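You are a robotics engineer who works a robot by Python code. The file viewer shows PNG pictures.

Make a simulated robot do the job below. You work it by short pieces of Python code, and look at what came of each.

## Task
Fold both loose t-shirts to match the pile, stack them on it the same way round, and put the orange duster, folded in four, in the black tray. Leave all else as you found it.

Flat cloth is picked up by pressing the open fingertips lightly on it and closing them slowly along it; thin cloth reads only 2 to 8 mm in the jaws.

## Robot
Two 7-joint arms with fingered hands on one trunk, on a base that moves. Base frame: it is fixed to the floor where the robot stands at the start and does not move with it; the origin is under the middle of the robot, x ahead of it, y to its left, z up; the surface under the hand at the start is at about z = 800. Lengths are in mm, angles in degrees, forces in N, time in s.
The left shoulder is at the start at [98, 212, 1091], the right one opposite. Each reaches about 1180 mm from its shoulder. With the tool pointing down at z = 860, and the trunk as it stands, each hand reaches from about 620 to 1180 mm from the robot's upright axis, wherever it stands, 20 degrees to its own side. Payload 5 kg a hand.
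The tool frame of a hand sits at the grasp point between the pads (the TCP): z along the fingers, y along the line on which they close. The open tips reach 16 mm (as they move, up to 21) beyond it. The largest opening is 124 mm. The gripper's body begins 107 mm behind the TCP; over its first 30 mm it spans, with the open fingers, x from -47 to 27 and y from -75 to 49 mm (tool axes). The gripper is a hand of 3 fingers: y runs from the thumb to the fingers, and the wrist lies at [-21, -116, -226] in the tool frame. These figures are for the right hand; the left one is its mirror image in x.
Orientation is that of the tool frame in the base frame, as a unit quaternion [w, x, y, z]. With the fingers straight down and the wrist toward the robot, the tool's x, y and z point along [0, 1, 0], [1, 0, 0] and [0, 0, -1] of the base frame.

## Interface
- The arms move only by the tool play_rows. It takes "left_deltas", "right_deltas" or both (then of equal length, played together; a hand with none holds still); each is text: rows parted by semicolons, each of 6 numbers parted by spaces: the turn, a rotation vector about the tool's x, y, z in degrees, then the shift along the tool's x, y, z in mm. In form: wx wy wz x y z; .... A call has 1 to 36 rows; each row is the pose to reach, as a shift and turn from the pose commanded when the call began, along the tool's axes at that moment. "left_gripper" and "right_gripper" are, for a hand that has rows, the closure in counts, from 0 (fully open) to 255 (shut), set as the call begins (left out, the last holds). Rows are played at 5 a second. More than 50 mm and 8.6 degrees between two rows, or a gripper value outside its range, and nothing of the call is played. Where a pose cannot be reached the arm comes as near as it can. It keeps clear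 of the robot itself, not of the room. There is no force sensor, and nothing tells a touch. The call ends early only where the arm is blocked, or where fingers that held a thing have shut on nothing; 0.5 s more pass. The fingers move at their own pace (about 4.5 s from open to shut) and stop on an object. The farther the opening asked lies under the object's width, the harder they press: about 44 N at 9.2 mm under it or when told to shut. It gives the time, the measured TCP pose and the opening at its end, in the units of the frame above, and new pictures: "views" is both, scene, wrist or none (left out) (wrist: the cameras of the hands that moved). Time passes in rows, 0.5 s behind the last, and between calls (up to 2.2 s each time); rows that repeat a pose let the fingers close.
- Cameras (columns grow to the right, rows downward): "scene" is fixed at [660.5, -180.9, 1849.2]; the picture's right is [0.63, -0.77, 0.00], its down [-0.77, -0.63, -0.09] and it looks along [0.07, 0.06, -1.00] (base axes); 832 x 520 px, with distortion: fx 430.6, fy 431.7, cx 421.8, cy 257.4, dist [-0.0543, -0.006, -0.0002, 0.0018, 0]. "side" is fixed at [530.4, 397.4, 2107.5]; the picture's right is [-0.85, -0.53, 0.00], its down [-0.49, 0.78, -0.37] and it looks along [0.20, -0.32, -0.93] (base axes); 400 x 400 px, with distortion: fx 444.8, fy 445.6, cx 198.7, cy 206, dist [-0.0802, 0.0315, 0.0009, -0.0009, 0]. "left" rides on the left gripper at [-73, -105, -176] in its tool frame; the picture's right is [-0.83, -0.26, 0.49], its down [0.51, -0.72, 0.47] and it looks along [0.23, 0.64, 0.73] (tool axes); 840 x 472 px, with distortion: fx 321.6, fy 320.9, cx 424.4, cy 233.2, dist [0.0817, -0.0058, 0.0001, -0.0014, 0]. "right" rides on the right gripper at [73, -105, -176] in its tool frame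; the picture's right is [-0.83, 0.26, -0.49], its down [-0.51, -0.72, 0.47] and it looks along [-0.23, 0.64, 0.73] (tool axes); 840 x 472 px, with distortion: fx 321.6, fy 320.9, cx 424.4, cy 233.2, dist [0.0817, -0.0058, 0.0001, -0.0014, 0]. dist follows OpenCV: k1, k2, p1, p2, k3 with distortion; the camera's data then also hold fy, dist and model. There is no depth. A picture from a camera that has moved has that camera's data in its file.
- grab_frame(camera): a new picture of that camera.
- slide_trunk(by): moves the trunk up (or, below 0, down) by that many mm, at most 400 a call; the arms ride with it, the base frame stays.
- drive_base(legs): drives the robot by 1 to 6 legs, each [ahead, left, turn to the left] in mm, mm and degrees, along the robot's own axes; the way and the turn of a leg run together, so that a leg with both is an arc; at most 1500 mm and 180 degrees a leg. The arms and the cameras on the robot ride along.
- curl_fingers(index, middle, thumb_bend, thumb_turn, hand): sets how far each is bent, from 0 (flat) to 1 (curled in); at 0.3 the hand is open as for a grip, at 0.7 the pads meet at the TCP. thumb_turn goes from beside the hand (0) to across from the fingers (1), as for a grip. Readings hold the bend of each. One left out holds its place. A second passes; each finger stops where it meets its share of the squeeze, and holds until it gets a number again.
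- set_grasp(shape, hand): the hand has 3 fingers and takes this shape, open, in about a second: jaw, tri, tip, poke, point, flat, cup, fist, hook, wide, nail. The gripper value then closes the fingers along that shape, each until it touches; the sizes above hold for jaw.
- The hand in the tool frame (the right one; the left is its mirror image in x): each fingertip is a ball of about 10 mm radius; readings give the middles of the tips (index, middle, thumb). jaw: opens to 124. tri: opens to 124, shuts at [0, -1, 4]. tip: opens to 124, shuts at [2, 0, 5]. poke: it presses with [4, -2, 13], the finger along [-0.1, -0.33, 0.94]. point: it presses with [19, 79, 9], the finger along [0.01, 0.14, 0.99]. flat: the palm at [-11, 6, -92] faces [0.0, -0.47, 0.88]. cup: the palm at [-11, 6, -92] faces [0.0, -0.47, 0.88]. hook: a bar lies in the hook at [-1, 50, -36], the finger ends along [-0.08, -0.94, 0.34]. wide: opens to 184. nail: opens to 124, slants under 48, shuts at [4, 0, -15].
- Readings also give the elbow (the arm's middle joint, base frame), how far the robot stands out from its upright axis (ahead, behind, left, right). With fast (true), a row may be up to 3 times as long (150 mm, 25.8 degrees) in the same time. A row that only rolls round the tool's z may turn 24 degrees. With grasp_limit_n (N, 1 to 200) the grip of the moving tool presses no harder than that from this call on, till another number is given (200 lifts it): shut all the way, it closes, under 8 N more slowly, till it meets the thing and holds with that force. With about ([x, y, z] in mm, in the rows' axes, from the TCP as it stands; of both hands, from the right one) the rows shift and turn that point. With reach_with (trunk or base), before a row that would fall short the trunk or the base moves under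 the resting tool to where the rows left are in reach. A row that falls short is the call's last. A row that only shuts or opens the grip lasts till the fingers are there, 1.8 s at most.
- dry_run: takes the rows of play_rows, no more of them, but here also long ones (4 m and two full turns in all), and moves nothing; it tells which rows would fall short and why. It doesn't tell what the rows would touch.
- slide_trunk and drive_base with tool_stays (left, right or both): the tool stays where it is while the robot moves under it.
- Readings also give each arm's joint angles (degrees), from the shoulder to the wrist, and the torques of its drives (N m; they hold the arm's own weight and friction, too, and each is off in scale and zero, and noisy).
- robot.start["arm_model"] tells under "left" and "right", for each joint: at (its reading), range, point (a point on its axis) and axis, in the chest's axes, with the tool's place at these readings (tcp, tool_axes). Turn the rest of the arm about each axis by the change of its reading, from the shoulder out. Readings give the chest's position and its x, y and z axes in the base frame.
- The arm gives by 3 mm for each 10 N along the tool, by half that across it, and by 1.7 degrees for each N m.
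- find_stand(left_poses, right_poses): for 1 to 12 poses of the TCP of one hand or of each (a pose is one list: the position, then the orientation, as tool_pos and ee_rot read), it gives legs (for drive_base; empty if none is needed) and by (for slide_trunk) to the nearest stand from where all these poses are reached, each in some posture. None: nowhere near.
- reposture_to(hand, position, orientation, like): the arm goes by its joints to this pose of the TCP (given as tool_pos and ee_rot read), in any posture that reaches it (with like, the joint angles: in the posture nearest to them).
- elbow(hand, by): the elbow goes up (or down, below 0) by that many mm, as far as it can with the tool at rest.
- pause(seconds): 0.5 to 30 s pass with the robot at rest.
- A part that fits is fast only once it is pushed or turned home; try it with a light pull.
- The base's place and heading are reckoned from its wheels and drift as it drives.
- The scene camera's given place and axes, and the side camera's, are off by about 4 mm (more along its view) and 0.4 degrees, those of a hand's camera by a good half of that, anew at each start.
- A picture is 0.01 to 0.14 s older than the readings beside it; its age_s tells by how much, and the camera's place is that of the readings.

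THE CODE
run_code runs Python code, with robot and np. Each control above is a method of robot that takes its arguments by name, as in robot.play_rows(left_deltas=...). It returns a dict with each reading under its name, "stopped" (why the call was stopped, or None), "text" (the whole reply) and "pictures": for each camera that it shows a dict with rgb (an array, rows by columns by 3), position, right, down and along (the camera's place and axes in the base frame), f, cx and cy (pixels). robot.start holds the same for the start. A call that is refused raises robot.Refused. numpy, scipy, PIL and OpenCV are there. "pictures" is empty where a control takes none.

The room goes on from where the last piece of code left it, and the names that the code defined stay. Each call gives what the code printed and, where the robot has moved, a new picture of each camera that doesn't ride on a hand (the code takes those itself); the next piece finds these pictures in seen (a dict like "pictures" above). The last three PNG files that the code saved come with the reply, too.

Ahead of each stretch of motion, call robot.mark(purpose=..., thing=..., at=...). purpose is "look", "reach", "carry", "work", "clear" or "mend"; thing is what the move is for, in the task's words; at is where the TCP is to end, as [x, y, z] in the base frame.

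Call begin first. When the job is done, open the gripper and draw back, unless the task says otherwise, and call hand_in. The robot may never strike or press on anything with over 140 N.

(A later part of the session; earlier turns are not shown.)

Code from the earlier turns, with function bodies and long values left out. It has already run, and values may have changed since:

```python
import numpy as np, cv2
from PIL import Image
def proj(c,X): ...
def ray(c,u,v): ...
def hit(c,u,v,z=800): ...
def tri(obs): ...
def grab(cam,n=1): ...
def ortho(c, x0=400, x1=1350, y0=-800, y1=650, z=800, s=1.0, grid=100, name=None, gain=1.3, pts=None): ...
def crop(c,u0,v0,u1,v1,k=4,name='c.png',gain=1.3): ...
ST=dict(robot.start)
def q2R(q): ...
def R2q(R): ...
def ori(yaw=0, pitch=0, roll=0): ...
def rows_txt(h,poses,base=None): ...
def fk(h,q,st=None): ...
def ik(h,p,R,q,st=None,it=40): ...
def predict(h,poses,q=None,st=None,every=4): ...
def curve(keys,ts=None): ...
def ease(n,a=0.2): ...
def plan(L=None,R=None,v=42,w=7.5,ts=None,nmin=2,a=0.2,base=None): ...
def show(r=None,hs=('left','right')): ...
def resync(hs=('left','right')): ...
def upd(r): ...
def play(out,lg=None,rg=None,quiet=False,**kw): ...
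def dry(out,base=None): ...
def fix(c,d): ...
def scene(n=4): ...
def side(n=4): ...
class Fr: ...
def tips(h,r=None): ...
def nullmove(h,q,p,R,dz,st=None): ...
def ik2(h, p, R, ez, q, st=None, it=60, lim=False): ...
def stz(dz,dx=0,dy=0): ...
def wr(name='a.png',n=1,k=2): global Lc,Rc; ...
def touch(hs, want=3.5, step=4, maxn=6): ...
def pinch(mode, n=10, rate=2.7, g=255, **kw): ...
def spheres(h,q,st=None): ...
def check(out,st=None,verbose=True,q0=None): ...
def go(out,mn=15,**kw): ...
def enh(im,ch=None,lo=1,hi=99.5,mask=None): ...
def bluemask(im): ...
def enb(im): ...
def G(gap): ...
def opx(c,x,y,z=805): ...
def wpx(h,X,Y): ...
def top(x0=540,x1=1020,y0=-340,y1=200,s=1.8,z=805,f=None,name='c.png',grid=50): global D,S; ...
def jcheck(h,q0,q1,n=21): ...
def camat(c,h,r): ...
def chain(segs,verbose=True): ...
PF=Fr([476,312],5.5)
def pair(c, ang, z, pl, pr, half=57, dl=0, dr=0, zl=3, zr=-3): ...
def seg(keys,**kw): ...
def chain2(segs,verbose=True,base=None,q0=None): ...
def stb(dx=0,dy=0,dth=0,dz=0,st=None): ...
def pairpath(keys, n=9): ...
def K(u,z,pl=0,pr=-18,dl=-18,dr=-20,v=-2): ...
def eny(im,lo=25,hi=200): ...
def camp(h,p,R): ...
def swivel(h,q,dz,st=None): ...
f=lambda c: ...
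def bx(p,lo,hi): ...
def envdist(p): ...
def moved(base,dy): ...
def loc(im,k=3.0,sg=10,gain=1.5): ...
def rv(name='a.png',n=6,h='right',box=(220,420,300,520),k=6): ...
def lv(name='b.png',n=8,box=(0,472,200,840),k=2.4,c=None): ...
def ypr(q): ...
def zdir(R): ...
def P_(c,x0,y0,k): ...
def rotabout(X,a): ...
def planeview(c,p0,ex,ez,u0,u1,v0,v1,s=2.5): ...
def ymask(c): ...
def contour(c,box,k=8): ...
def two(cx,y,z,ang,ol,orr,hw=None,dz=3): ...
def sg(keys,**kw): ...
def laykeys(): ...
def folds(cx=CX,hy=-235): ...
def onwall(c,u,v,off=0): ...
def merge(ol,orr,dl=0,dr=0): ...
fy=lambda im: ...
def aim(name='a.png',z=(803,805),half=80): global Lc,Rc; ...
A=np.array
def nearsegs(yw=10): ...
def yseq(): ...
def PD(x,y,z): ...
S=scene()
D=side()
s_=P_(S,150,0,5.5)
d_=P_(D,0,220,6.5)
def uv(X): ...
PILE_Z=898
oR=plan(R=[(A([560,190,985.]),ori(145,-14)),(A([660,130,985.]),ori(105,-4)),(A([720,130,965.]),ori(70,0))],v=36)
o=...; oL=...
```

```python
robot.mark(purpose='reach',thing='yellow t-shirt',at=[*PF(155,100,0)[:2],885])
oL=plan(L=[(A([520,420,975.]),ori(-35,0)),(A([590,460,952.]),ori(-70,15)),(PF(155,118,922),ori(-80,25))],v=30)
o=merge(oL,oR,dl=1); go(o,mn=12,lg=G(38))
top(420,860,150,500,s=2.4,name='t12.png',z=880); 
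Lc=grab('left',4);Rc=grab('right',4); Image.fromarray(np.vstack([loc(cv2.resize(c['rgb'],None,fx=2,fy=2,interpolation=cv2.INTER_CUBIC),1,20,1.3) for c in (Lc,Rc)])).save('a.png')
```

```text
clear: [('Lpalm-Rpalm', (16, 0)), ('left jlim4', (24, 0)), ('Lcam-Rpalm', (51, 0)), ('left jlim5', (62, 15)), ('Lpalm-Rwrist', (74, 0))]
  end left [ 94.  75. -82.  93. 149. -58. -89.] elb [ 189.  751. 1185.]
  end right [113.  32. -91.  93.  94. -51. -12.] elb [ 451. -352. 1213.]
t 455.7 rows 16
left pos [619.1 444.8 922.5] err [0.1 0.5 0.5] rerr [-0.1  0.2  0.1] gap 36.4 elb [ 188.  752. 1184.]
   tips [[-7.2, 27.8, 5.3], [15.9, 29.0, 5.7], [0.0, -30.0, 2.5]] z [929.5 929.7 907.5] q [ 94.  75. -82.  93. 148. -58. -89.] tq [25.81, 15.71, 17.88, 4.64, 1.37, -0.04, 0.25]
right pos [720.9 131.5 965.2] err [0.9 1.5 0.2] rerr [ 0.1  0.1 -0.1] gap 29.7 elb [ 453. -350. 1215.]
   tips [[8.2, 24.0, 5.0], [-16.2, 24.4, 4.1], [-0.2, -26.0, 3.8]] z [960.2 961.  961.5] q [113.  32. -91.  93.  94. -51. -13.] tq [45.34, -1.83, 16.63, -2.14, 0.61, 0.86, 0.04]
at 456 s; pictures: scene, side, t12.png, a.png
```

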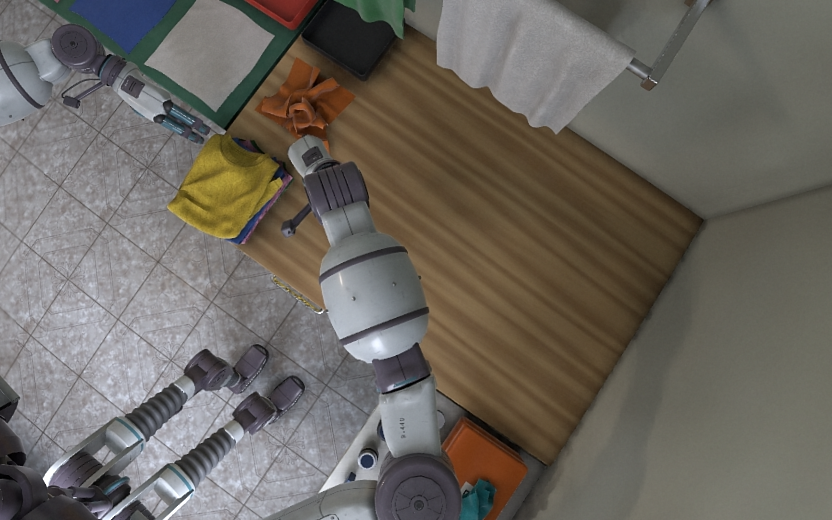

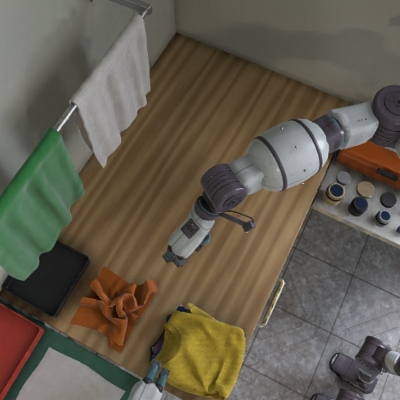

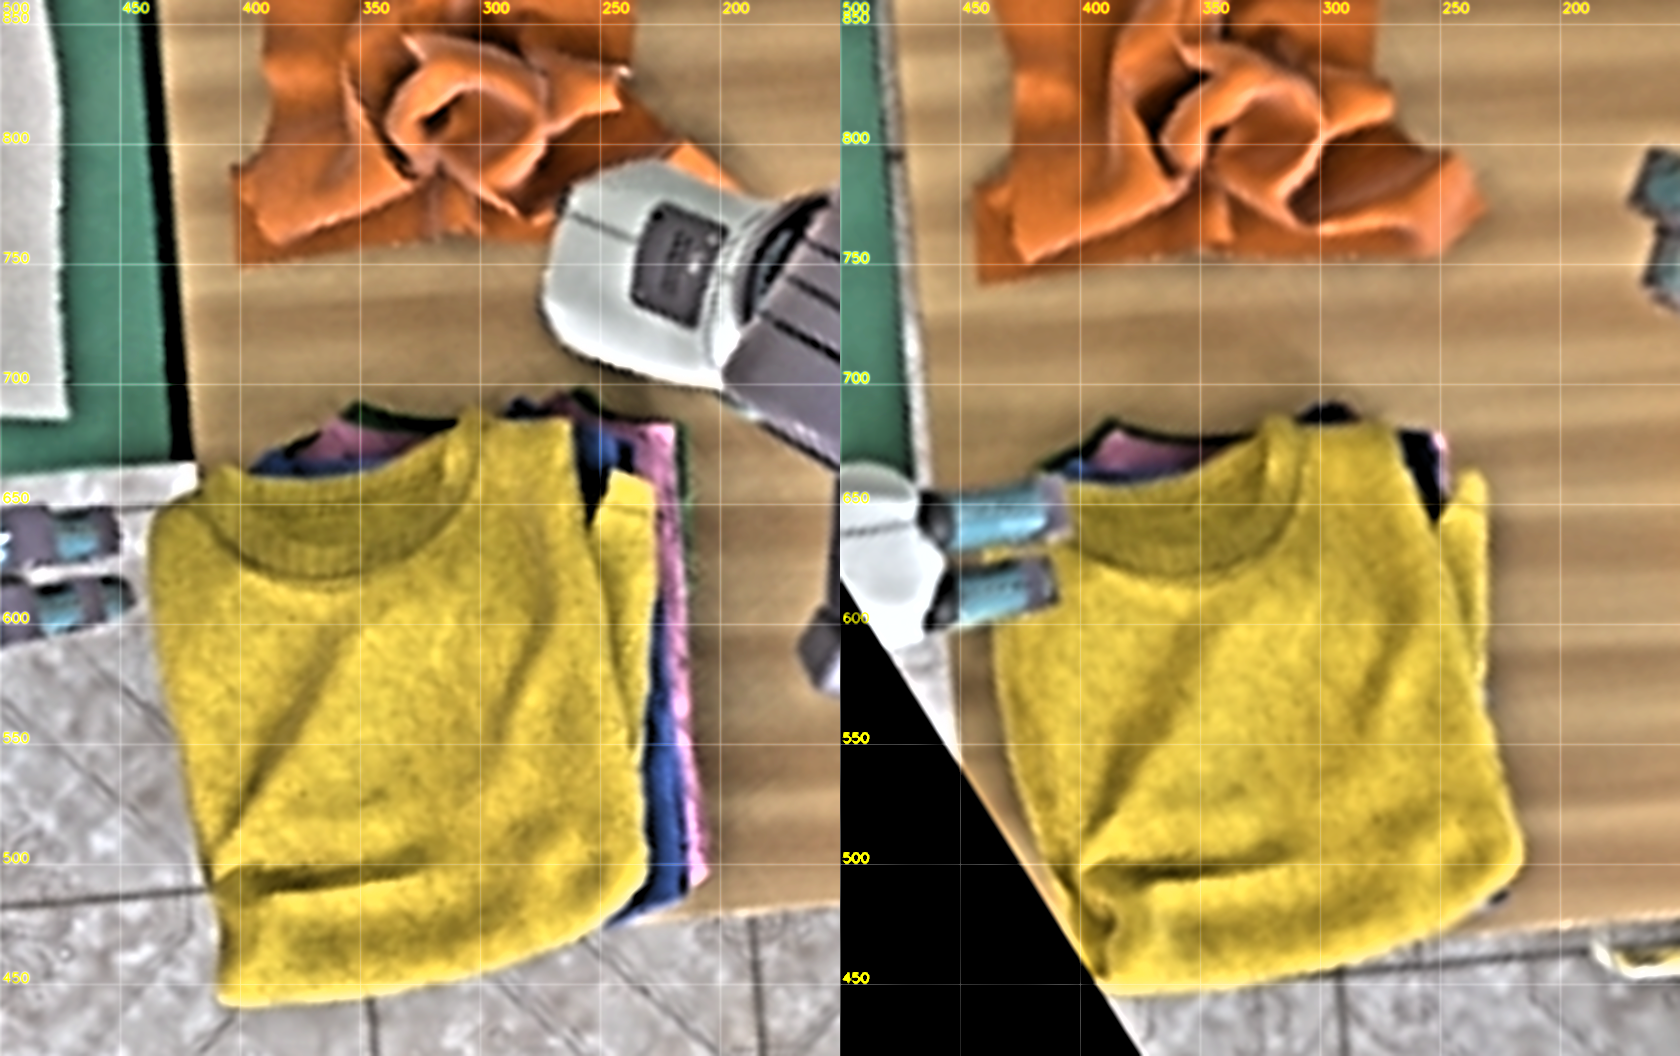

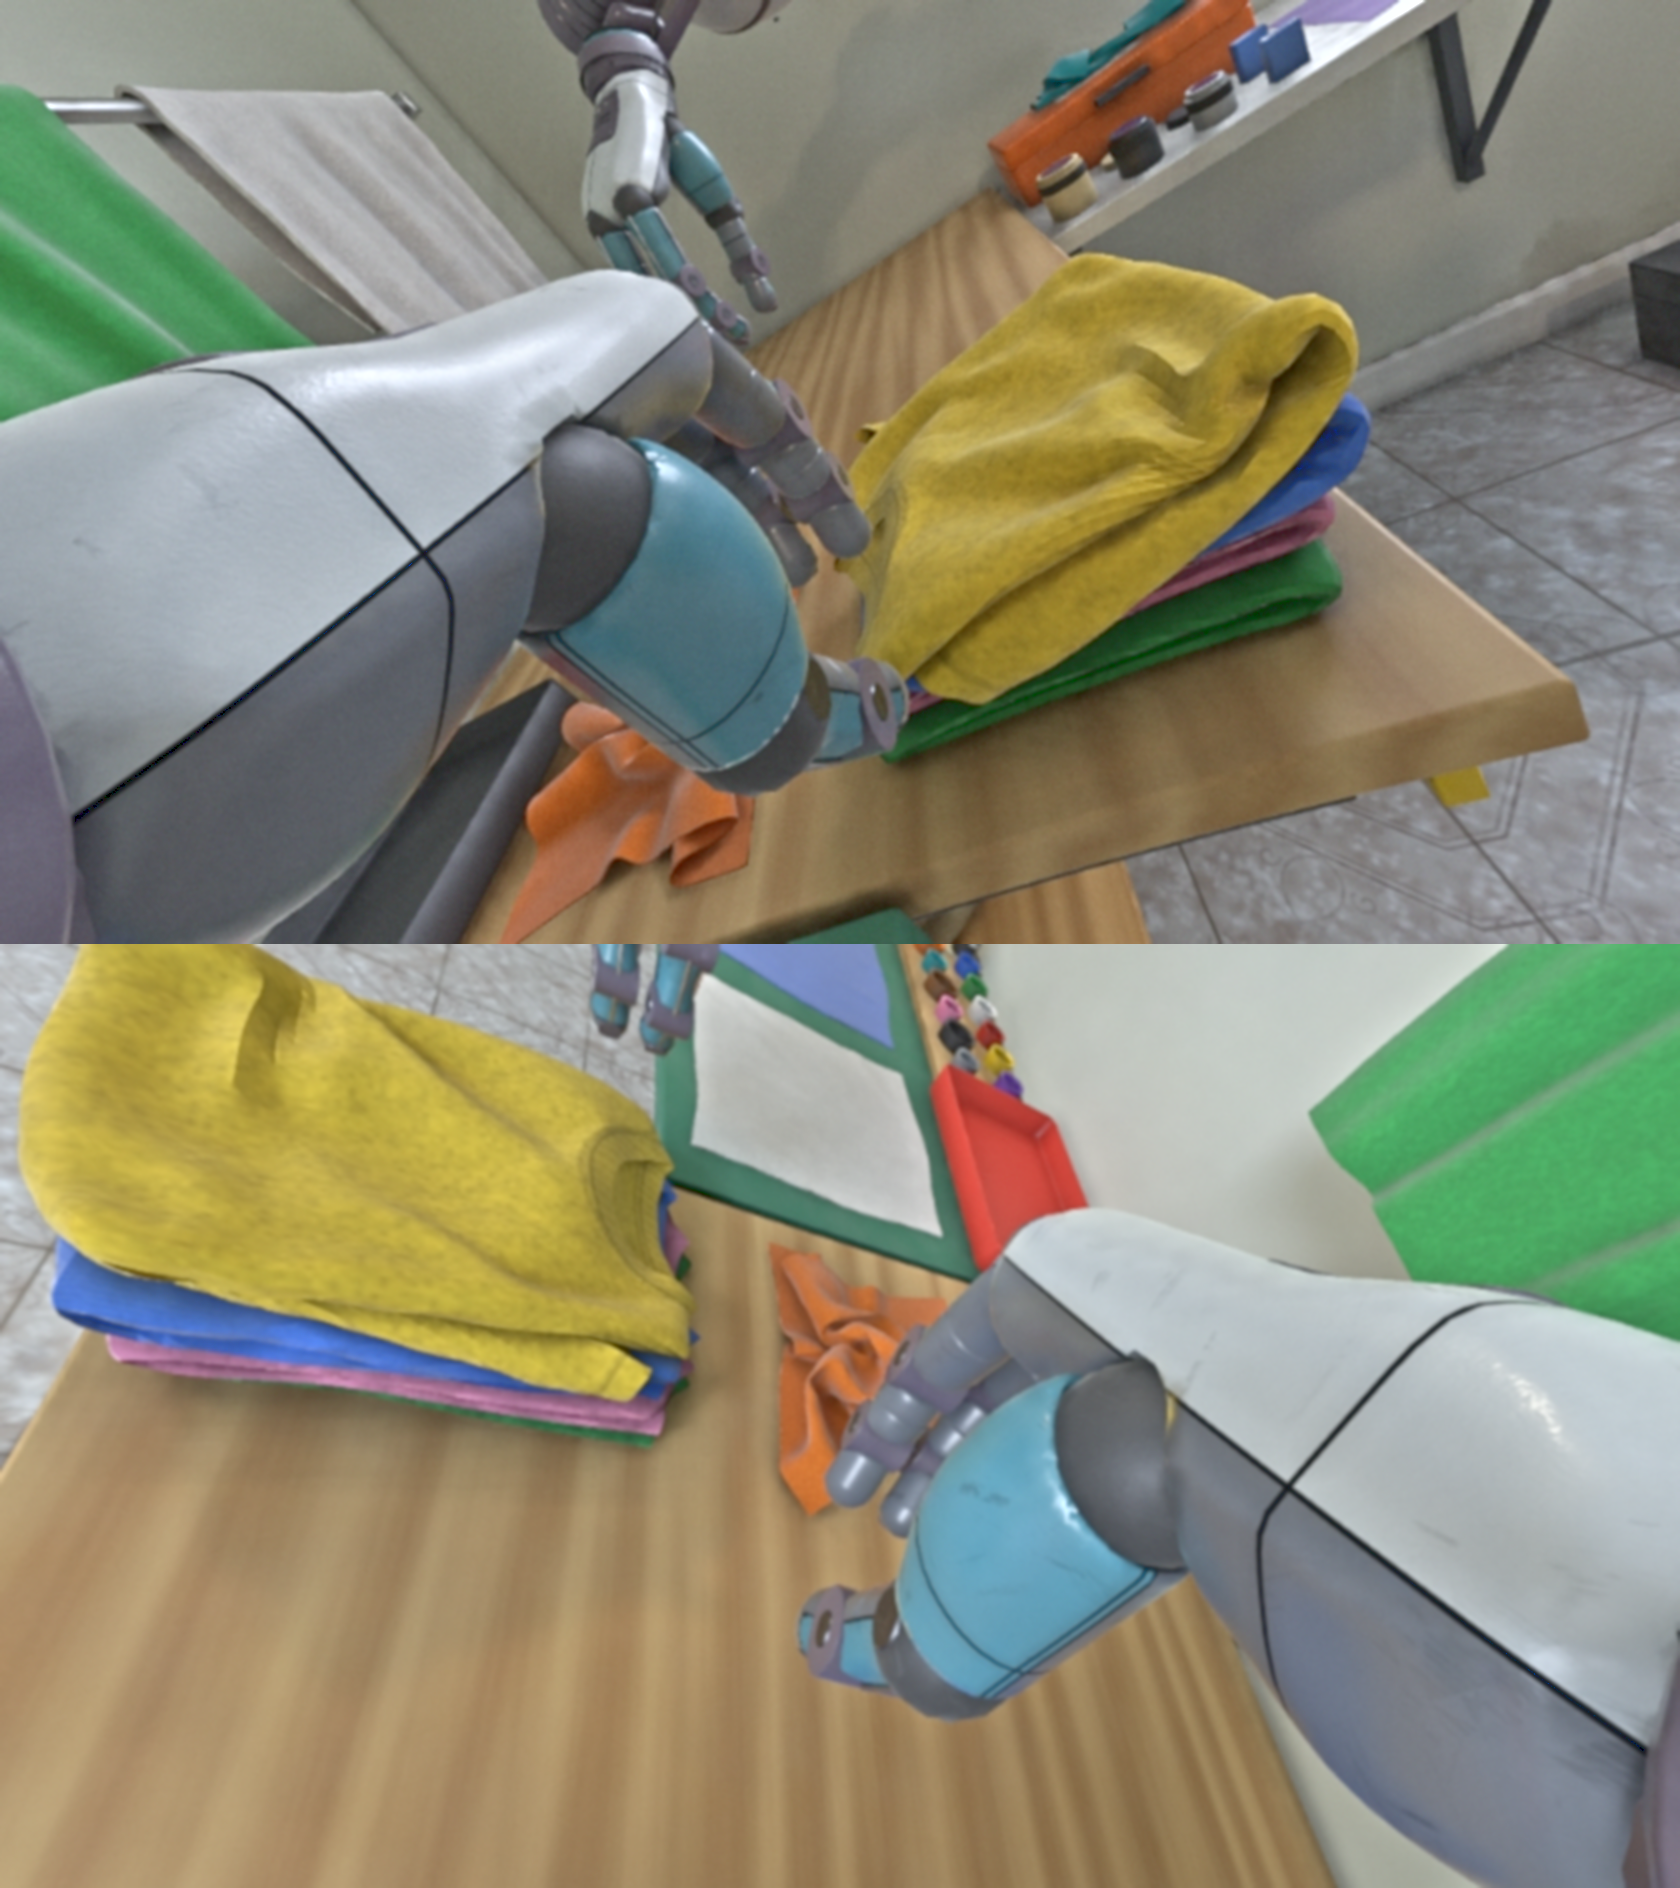

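```python
l_=P_(Lc,0,0,2); r_=P_(Rc,0,944/-2,2)
def atv(o,vs):
    c,u,v=o; d=ray(c,u,v); a=np.radians(5.5); n=A([-np.sin(a),np.cos(a),0]); out=[]
    for vv in vs:
        t=(vv-(c['position']-A([476,312,0]))@n)/(d@n); X=c['position']+t*d; out.append((vv,int(uv(X)[0]),int(X[2])))
    return out
for n,p in [('sh L',(897,674)),('hem L',(975,700)),('hem L in',(922,676)),('loop top',(1315,295)),('loop end',(1357,350)),('blue c',(1366,415)),('green near',(1340,597)),('green far',(890,762)),('top edge mid',(1060,575)),('hem edge mid',(1130,612))]:
    print(n,atv(l_(*p),(85,95,105,115,125)))
for n,p in [('sh R',(686,1356)),('hem R',(650,1368)),('hem R2',(630,1399)),('loop R',(22,1140)),('blue R',(55,1305)),('green far R',(652,1443))]:
    print(n,atv(r_(*p),(-64,-75,-85,-95,-105)))
Image.fromarray(loc(cv2.resize(Lc['rgb'][110:400,390:720],None,fx=5,fy=5,interpolation=cv2.INTER_CUBIC),1.3,20,1.35)).save('a.png')
D=side(); Image.fromarray(loc(cv2.resize(D['rgb'][290:400,135:260],None,fx=10,fy=10,interpolation=cv2.INTER_CUBIC),1.3,30,1.35)).save('b.png')
```

```text
sh L [(85, 176, 854), (95, 170, 863), (105, 165, 872), (115, 159, 882), (125, 154, 891)]
hem L [(85, 156, 823), (95, 151, 834), (105, 147, 845), (115, 142, 856), (125, 138, 867)]
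hem L in [(85, 168, 847), (95, 162, 857), (105, 157, 866), (115, 152, 876), (125, 147, 886)]
loop top [(85, -8, 923), (95, -4, 929), (105, 0, 934), (115, 4, 940), (125, 7, 946)]
loop end [(85, -13, 899), (95, -9, 906), (105, -5, 913), (115, -1, 920), (125, 3, 927)]
blue c [(85, -10, 876), (95, -6, 884), (105, -2, 892), (115, 2, 901), (125, 6, 909)]
green near [(85, 16, 805), (95, 19, 817), (105, 21, 829), (115, 24, 841), (125, 27, 852)]
green far [(85, 208, 808), (95, 201, 820), (105, 194, 831), (115, 187, 843), (125, 180, 854)]
top edge mid [(85, 96, 866), (95, 94, 875), (105, 93, 883), (115, 92, 892), (125, 90, 901)]
hem edge mid [(85, 81, 836), (95, 81, 846), (105, 80, 856), (115, 79, 866), (125, 79, 877)]
sh R [(-64, 204, 857), (-75, 199, 873), (-85, 195, 887), (-95, 190, 901), (-105, 186, 915)]
hem R [(-64, 190, 840), (-75, 186, 856), (-85, 182, 871), (-95, 178, 886), (-105, 175, 901)]
hem R2 [(-64, 188, 804), (-75, 184, 823), (-85, 180, 839), (-95, 177, 856), (-105, 173, 873)]
loop R [(-64, -6, 902), (-75, 1, 915), (-85, 7, 927), (-95, 13, 939), (-105, 19, 951)]
blue R [(-64, -22, 811), (-75, -15, 829), (-85, -8, 846), (-95, -1, 862), (-105, 6, 878)]
green far R [(-64, 214, 752), (-75, 209, 773), (-85, 204, 793), (-95, 199, 812), (-105, 194, 831)]
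at 456 s; pictures: a.png, b.png
```

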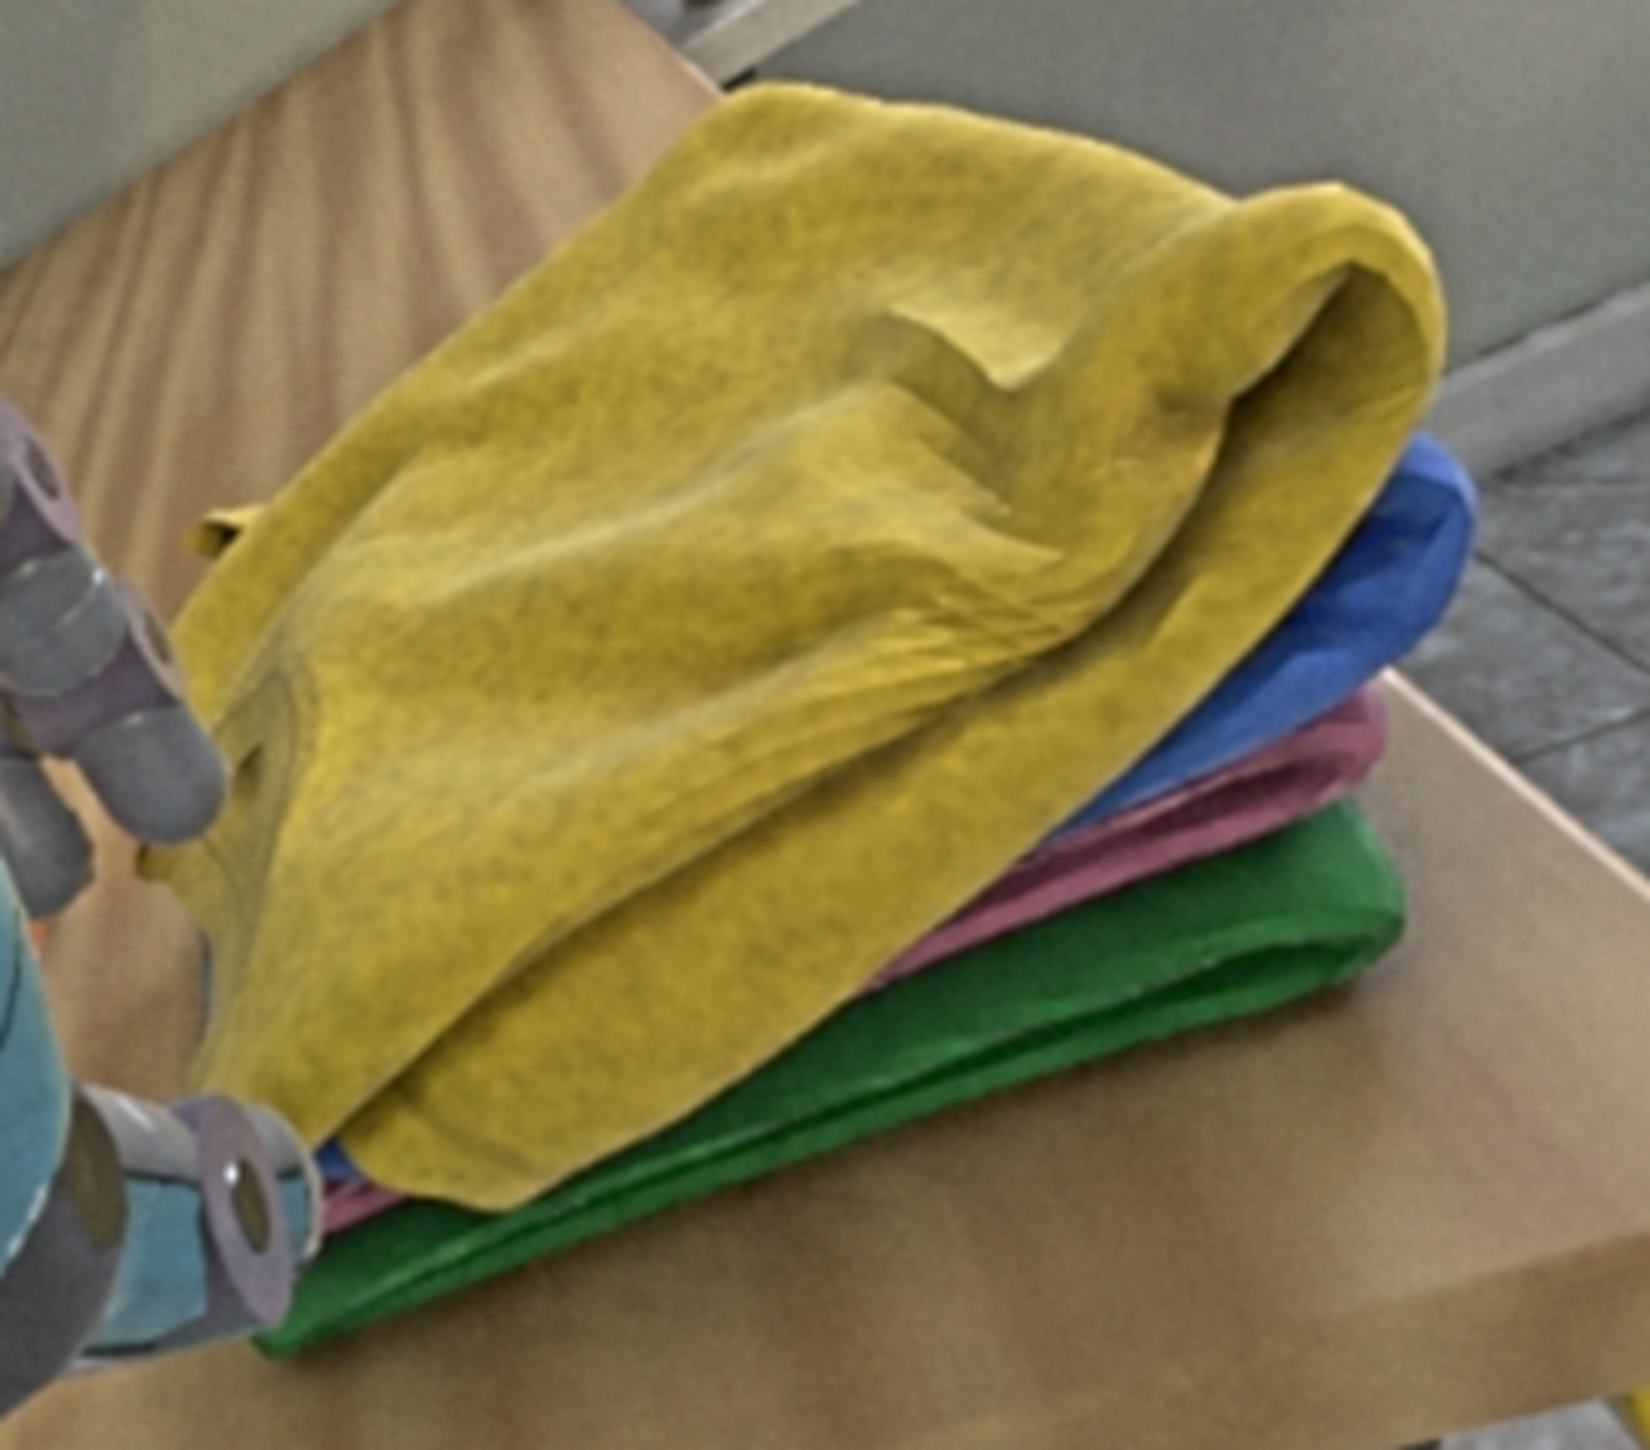

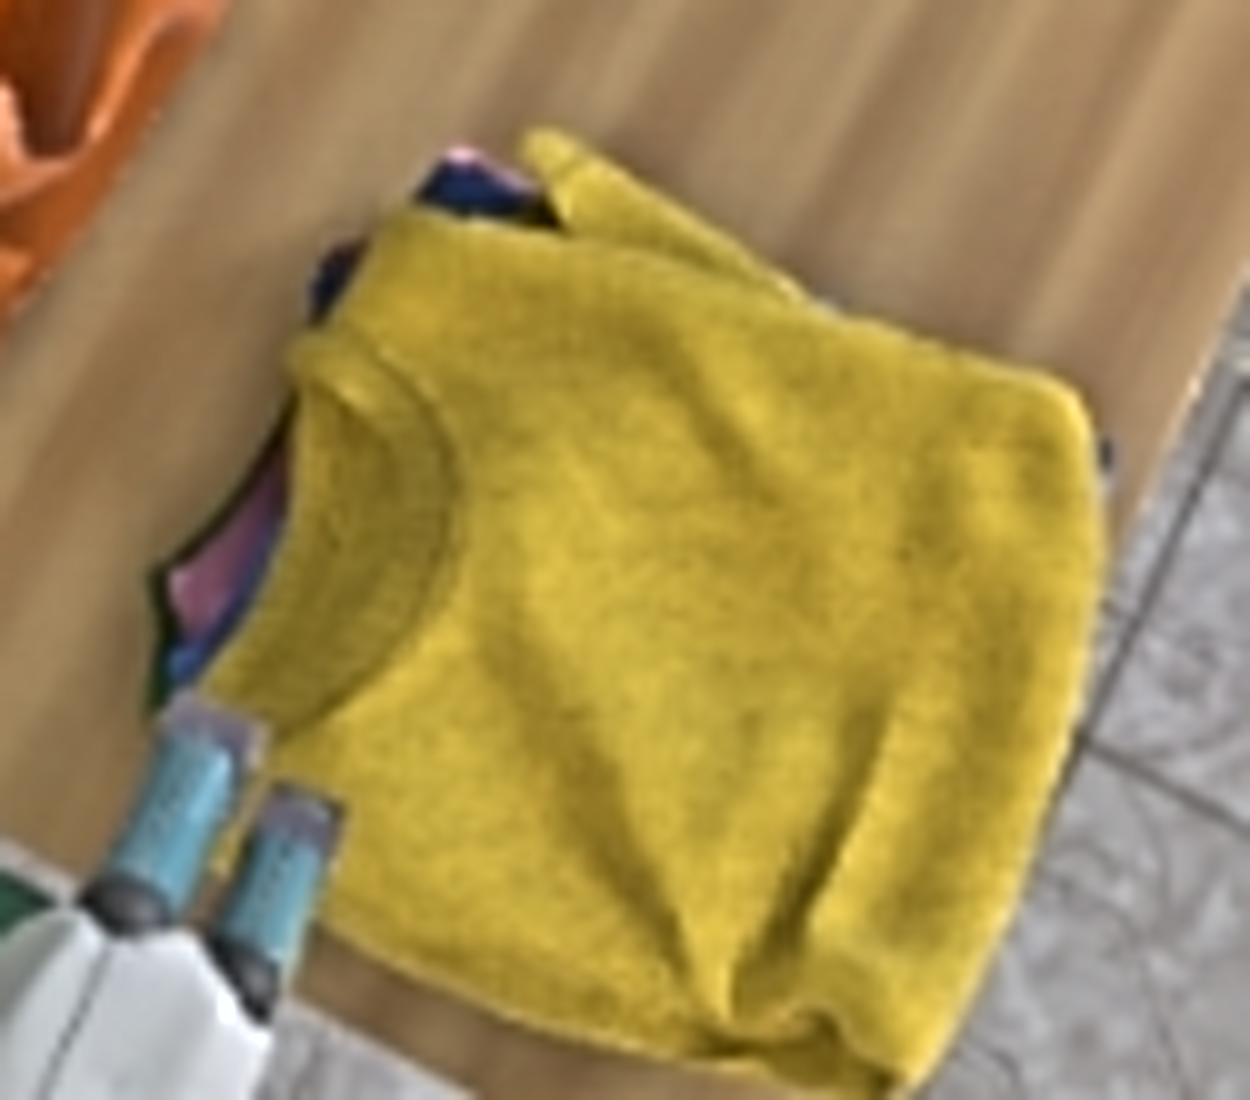

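```python
def ftip(h,u,v,z,R):
    # TCP pose that puts the middle between index and middle tips at pile coords
    t=np.array(ST[h+'_fingertips'])[:2].mean(0); return (PF(u,v,z)-R.apply(t),R)
RL=ori(-84,25); RR=ori(95,20)
_pz=PILE_Z
oL=plan(L=[ftip('left',142,128,905,RL),ftip('left',140,131,868,RL)],v=20)
oR=plan(R=[ftip('right',190,-135,935,ori(85,12)),ftip('right',157,-121,883,RR)],v=22)
o=merge(oL,oR,dl=2); print(len(o['left']),check(o)); print(o['left'][-1][0],o['right'][-1][0])
```

```text
clear: [('left jlim5', (52, 8)), ('left palm-ltable', (77, 8)), ('right palm-pile', (89, 8)), ('left palm-pile', (90, 8)), ('left wrist-ltable', (115, 8))]
  end left [ 89.  74. -83.  87. 151. -64. -99.] elb [ 185.  750. 1170.]
  end right [ 93.  33. -80.  93. 114. -46. -56.] elb [ 417. -357. 1079.]
9 52
[595.54006507 483.2704151  860.9823342 ] [642.00736197 182.05192358 878.99871396]
at 456 s; pictures: none, as the robot has not moved
```

```python
go(o)
def both(name='a.png',box=(130,400,330,650),k=3,n=4):
    global Lc,Rc
    Lc=grab('left',n);Rc=grab('right',n); y0,y1,x0,x1=box
    Image.fromarray(np.hstack([loc(cv2.resize(im,None,fx=k,fy=k,interpolation=cv2.INTER_CUBIC),1,20,1.3) for im in (Lc['rgb'][y0:y1,x0:x1],Rc['rgb'][y0:y1,848-x1:848-x0])])).save(name)
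both()
top(420,760,130,520,s=2.4,name='t13.png',z=875)
```

```text
clear: [('left jlim5', (52, 8)), ('left palm-ltable', (77, 8)), ('right palm-pile', (89, 8)), ('left palm-pile', (90, 8)), ('left wrist-ltable', (115, 8))]
  end left [ 89.  74. -83.  87. 151. -64. -99.] elb [ 185.  750. 1170.]
  end right [ 93.  33. -80.  93. 114. -46. -56.] elb [ 417. -357. 1079.]
t 458.1 rows 9
left pos [595.7 484.  861.4] err [0.2 0.7 0.4] rerr [-0.2 -0.1 -0.1] gap 36.4 elb [ 185.  750. 1168.]
   tips [[-7.2, 27.8, 5.3], [15.9, 29.0, 5.7], [0.0, -30.0, 2.5]] z [868.5 868.6 846.4] q [ 88.  74. -81.  87. 151. -64. -99.] tq [25.28, 19.26, 17.28, 5.15, 1.5, -0.43, 0.24]
right pos [642.7 182.4 879.4] err [0.7 0.3 0.4] rerr [0.1 0.  0.1] gap 29.7 elb [ 416. -356. 1076.]
   tips [[8.2, 24.0, 5.0], [-16.2, 24.4, 4.1], [-0.2, -26.0, 3.8]] z [882.9 883.8 867. ] q [ 93.  33. -79.  93. 114. -47. -56.] tq [43.21, 0.15, 15.08, 3.21, 1.22, 0.68, 0.19]
at 458 s; pictures: scene, side, a.png, t13.png
```

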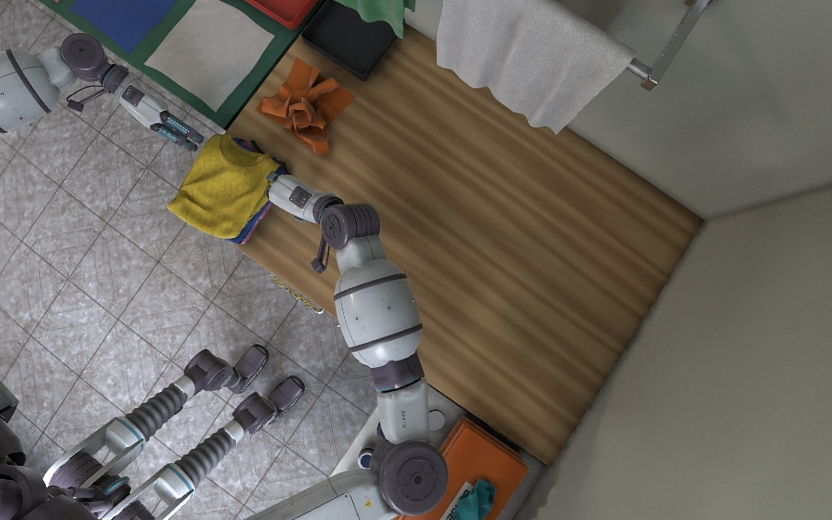

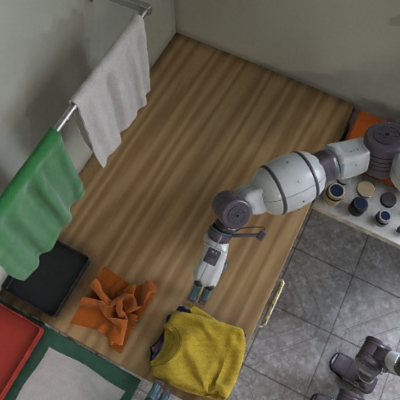

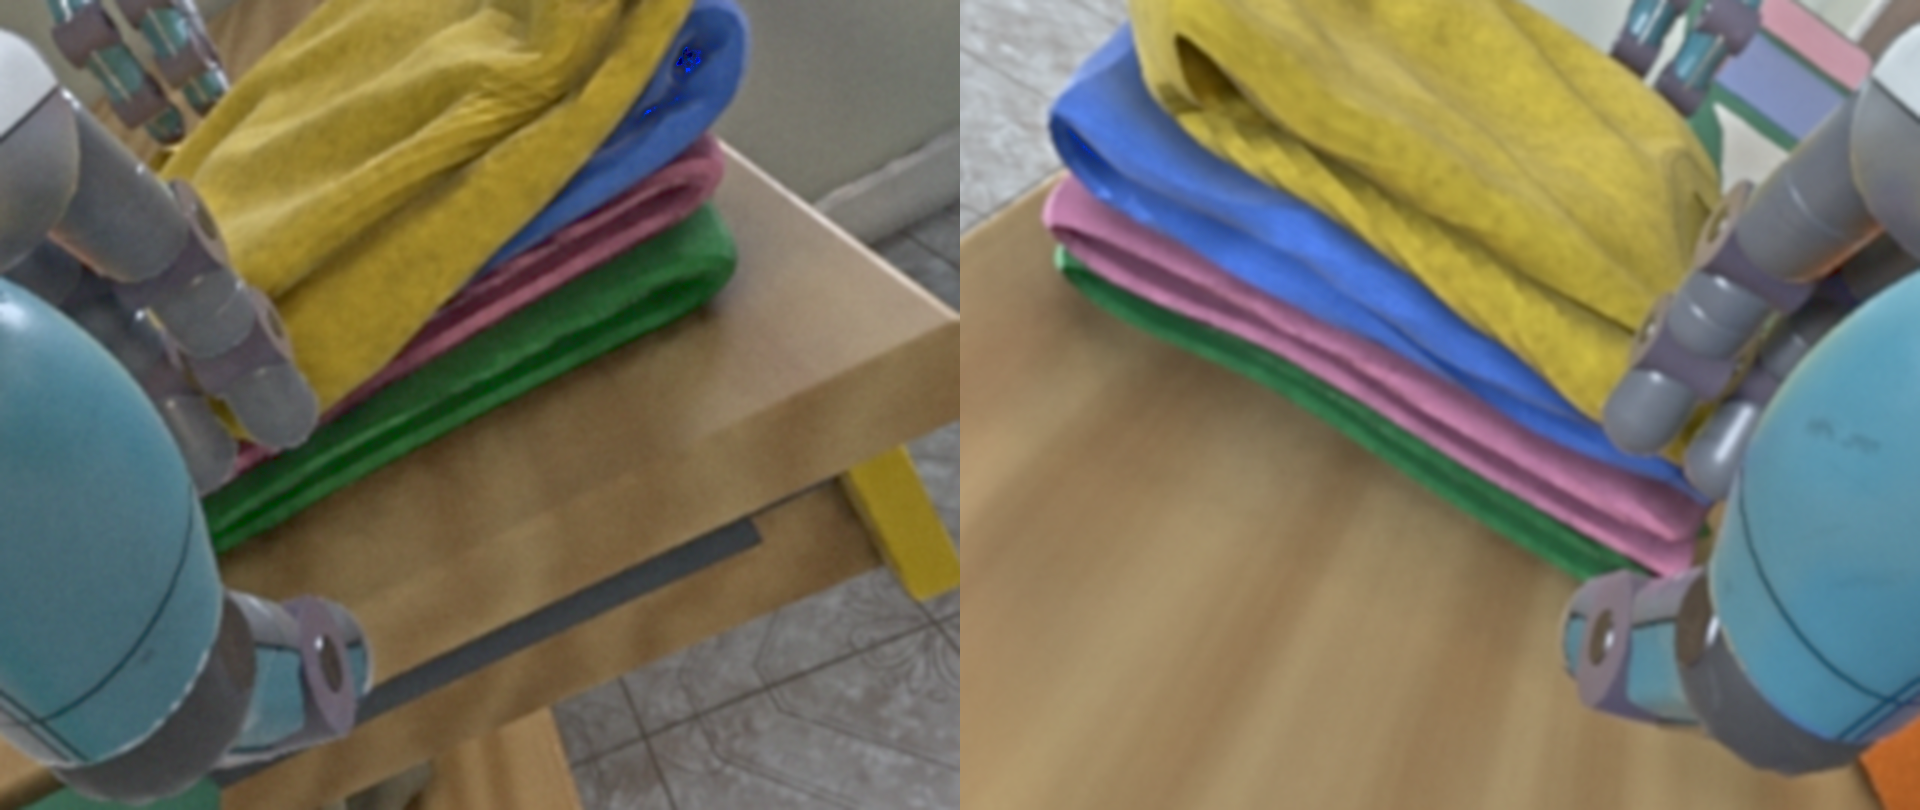

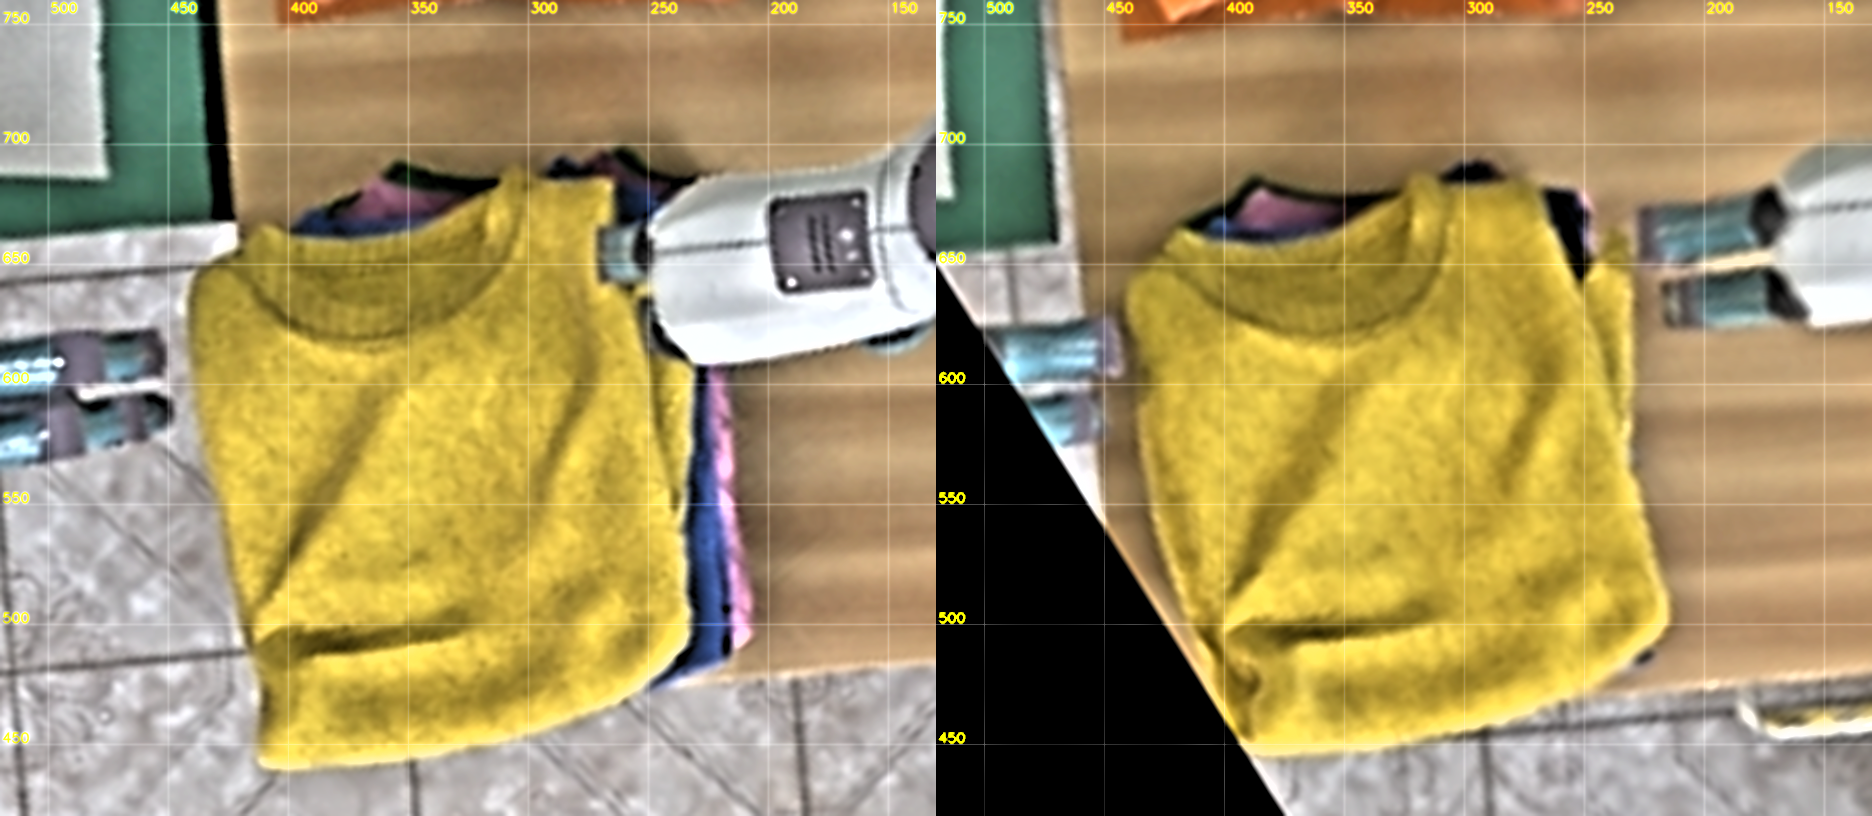

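```python
robot.mark(purpose='work',thing='yellow t-shirt',at=[*PF(143,108,0)[:2],871])
Rs=[(157,-115,881),(157,-105,880),(157,-95,880),(157,-85,880),(157,-77,881),(157,-72,882),(157,-74,888),(158,-81,900),(161,-92,914),(166,-104,926),(170,-112,933),(172,-116,936)]
Ls=[(140,131,868)]*4+[(140,127,866),(140,120,864),(140,112,864),(140,104,866),(141,96,870),(142,89,874),(143,84,877),(143,81,878)]
o={'left':[ftip('left',*p,RL) for p in Ls],'right':[ftip('right',*p,RR) for p in Rs]}
go(o)
both(box=(90,400,330,680))
top(420,760,130,520,s=2.4,name='t13.png',z=875)
```

```text
clear: [('left jlim5', (54, 4)), ('right palm-pile', (55, 5)), ('left palm-pile', (56, 11)), ('left palm-ltable', (72, 6)), ('left wrist-ltable', (110, 6))]
  end left [ 90.  73. -82.  91. 149. -59. -95.] elb [ 198.  745. 1166.]
  end right [ 97.  32. -78.  92. 115. -49. -53.] elb [ 429. -350. 1102.]
t 460.9 rows 12
left pos [603.7 433.8 871.4] err [0.4 0.  0.4] rerr [-0.1 -0.1 -0.1] gap 36.4 elb [ 198.  745. 1167.]
   tips [[-7.2, 27.8, 5.3], [16.4, 27.9, 4.8], [0.0, -30.0, 2.5]] z [878.4 878.8 856.4] q [ 91.  73. -83.  91. 149. -59. -95.] tq [25.84, 17.06, 17.52, 5.13, 1.62, -0.29, 0.19]
right pos [658.  189.2 932.6] err [1.5 0.7 0.6] rerr [0.1 0.  0.2] gap 29.7 elb [ 431. -349. 1104.]
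   tips [[8.2, 24.0, 5.0], [-16.2, 24.4, 4.1], [-0.2, -26.0, 3.8]] z [936.1 937.  920.2] q [ 97.  32. -78.  92. 115. -49. -53.] tq [43.82, -0.55, 15.23, 2.43, 1.31, 0.85, 0.25]
at 464 s; pictures: scene, side, t13.png
```

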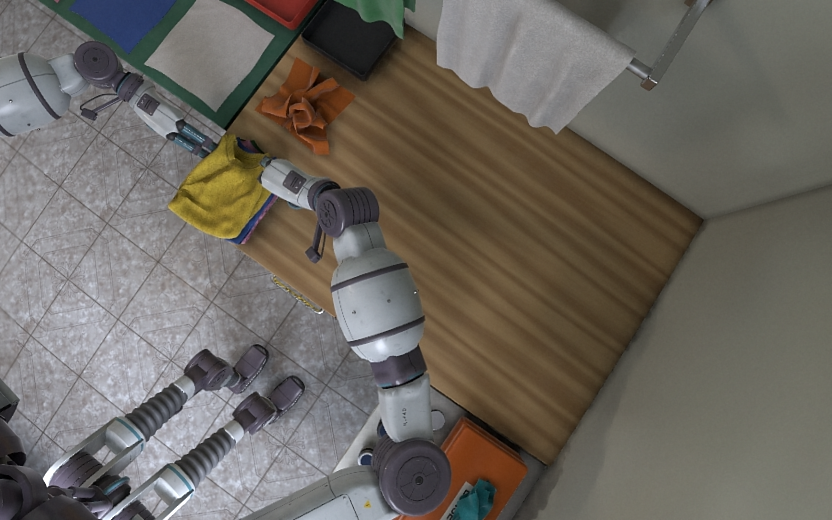

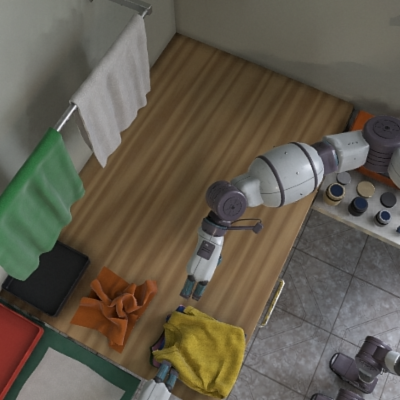

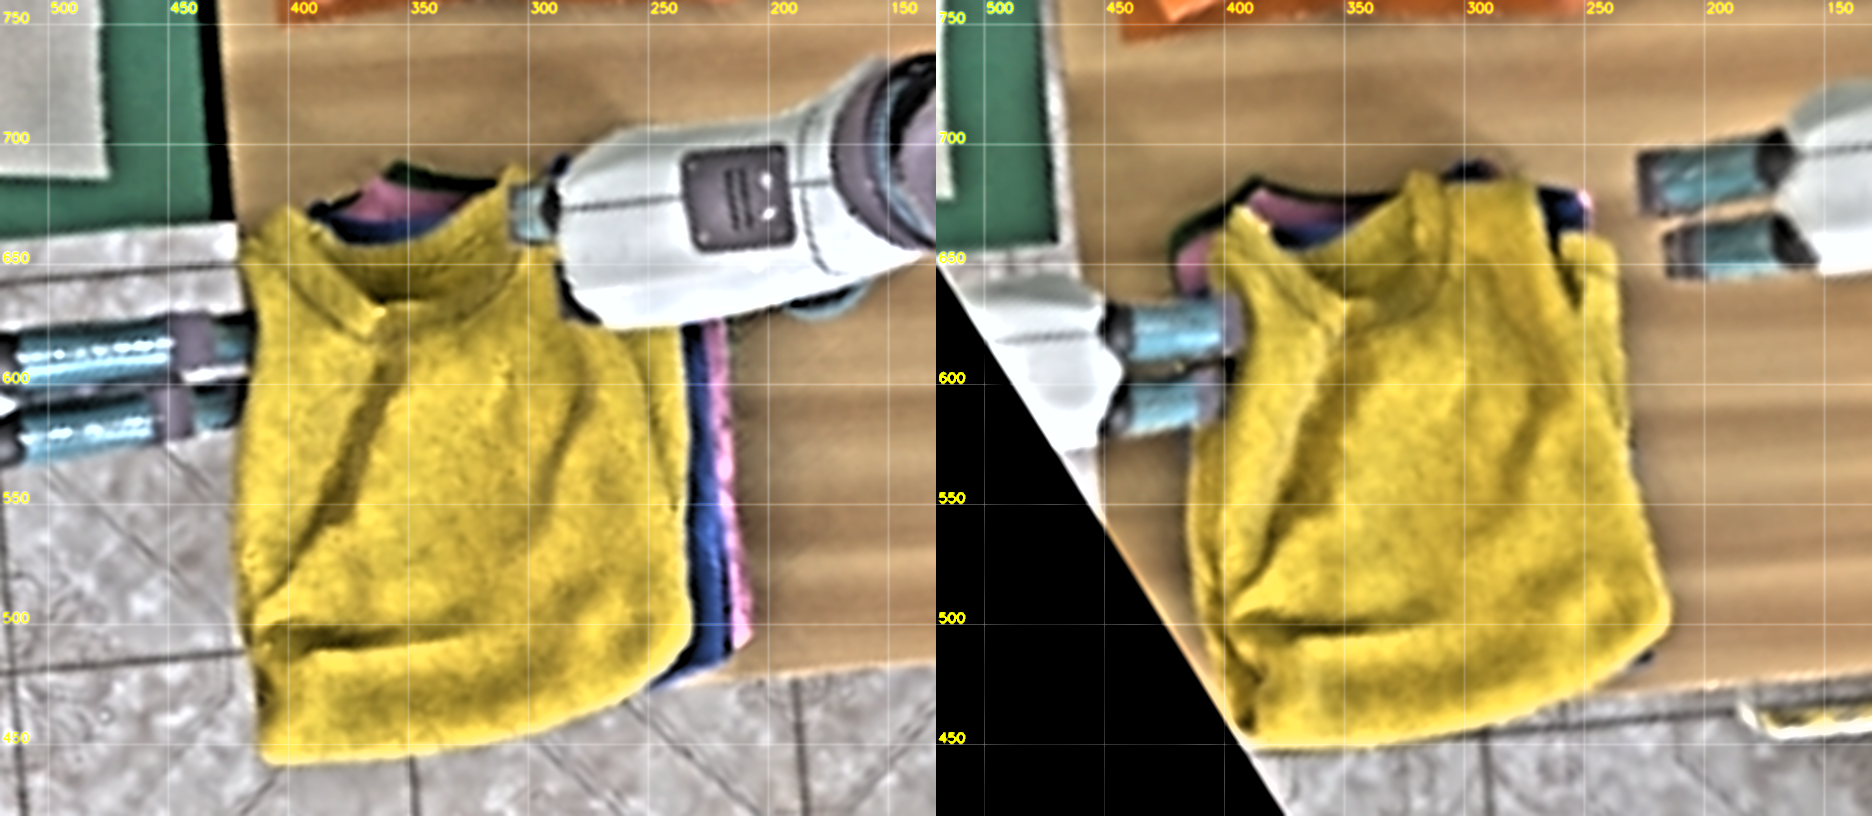

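```python
both('a2.png',box=(30,400,330,700),k=2.6)
```

```text
at 464 s; pictures: a2.png
```

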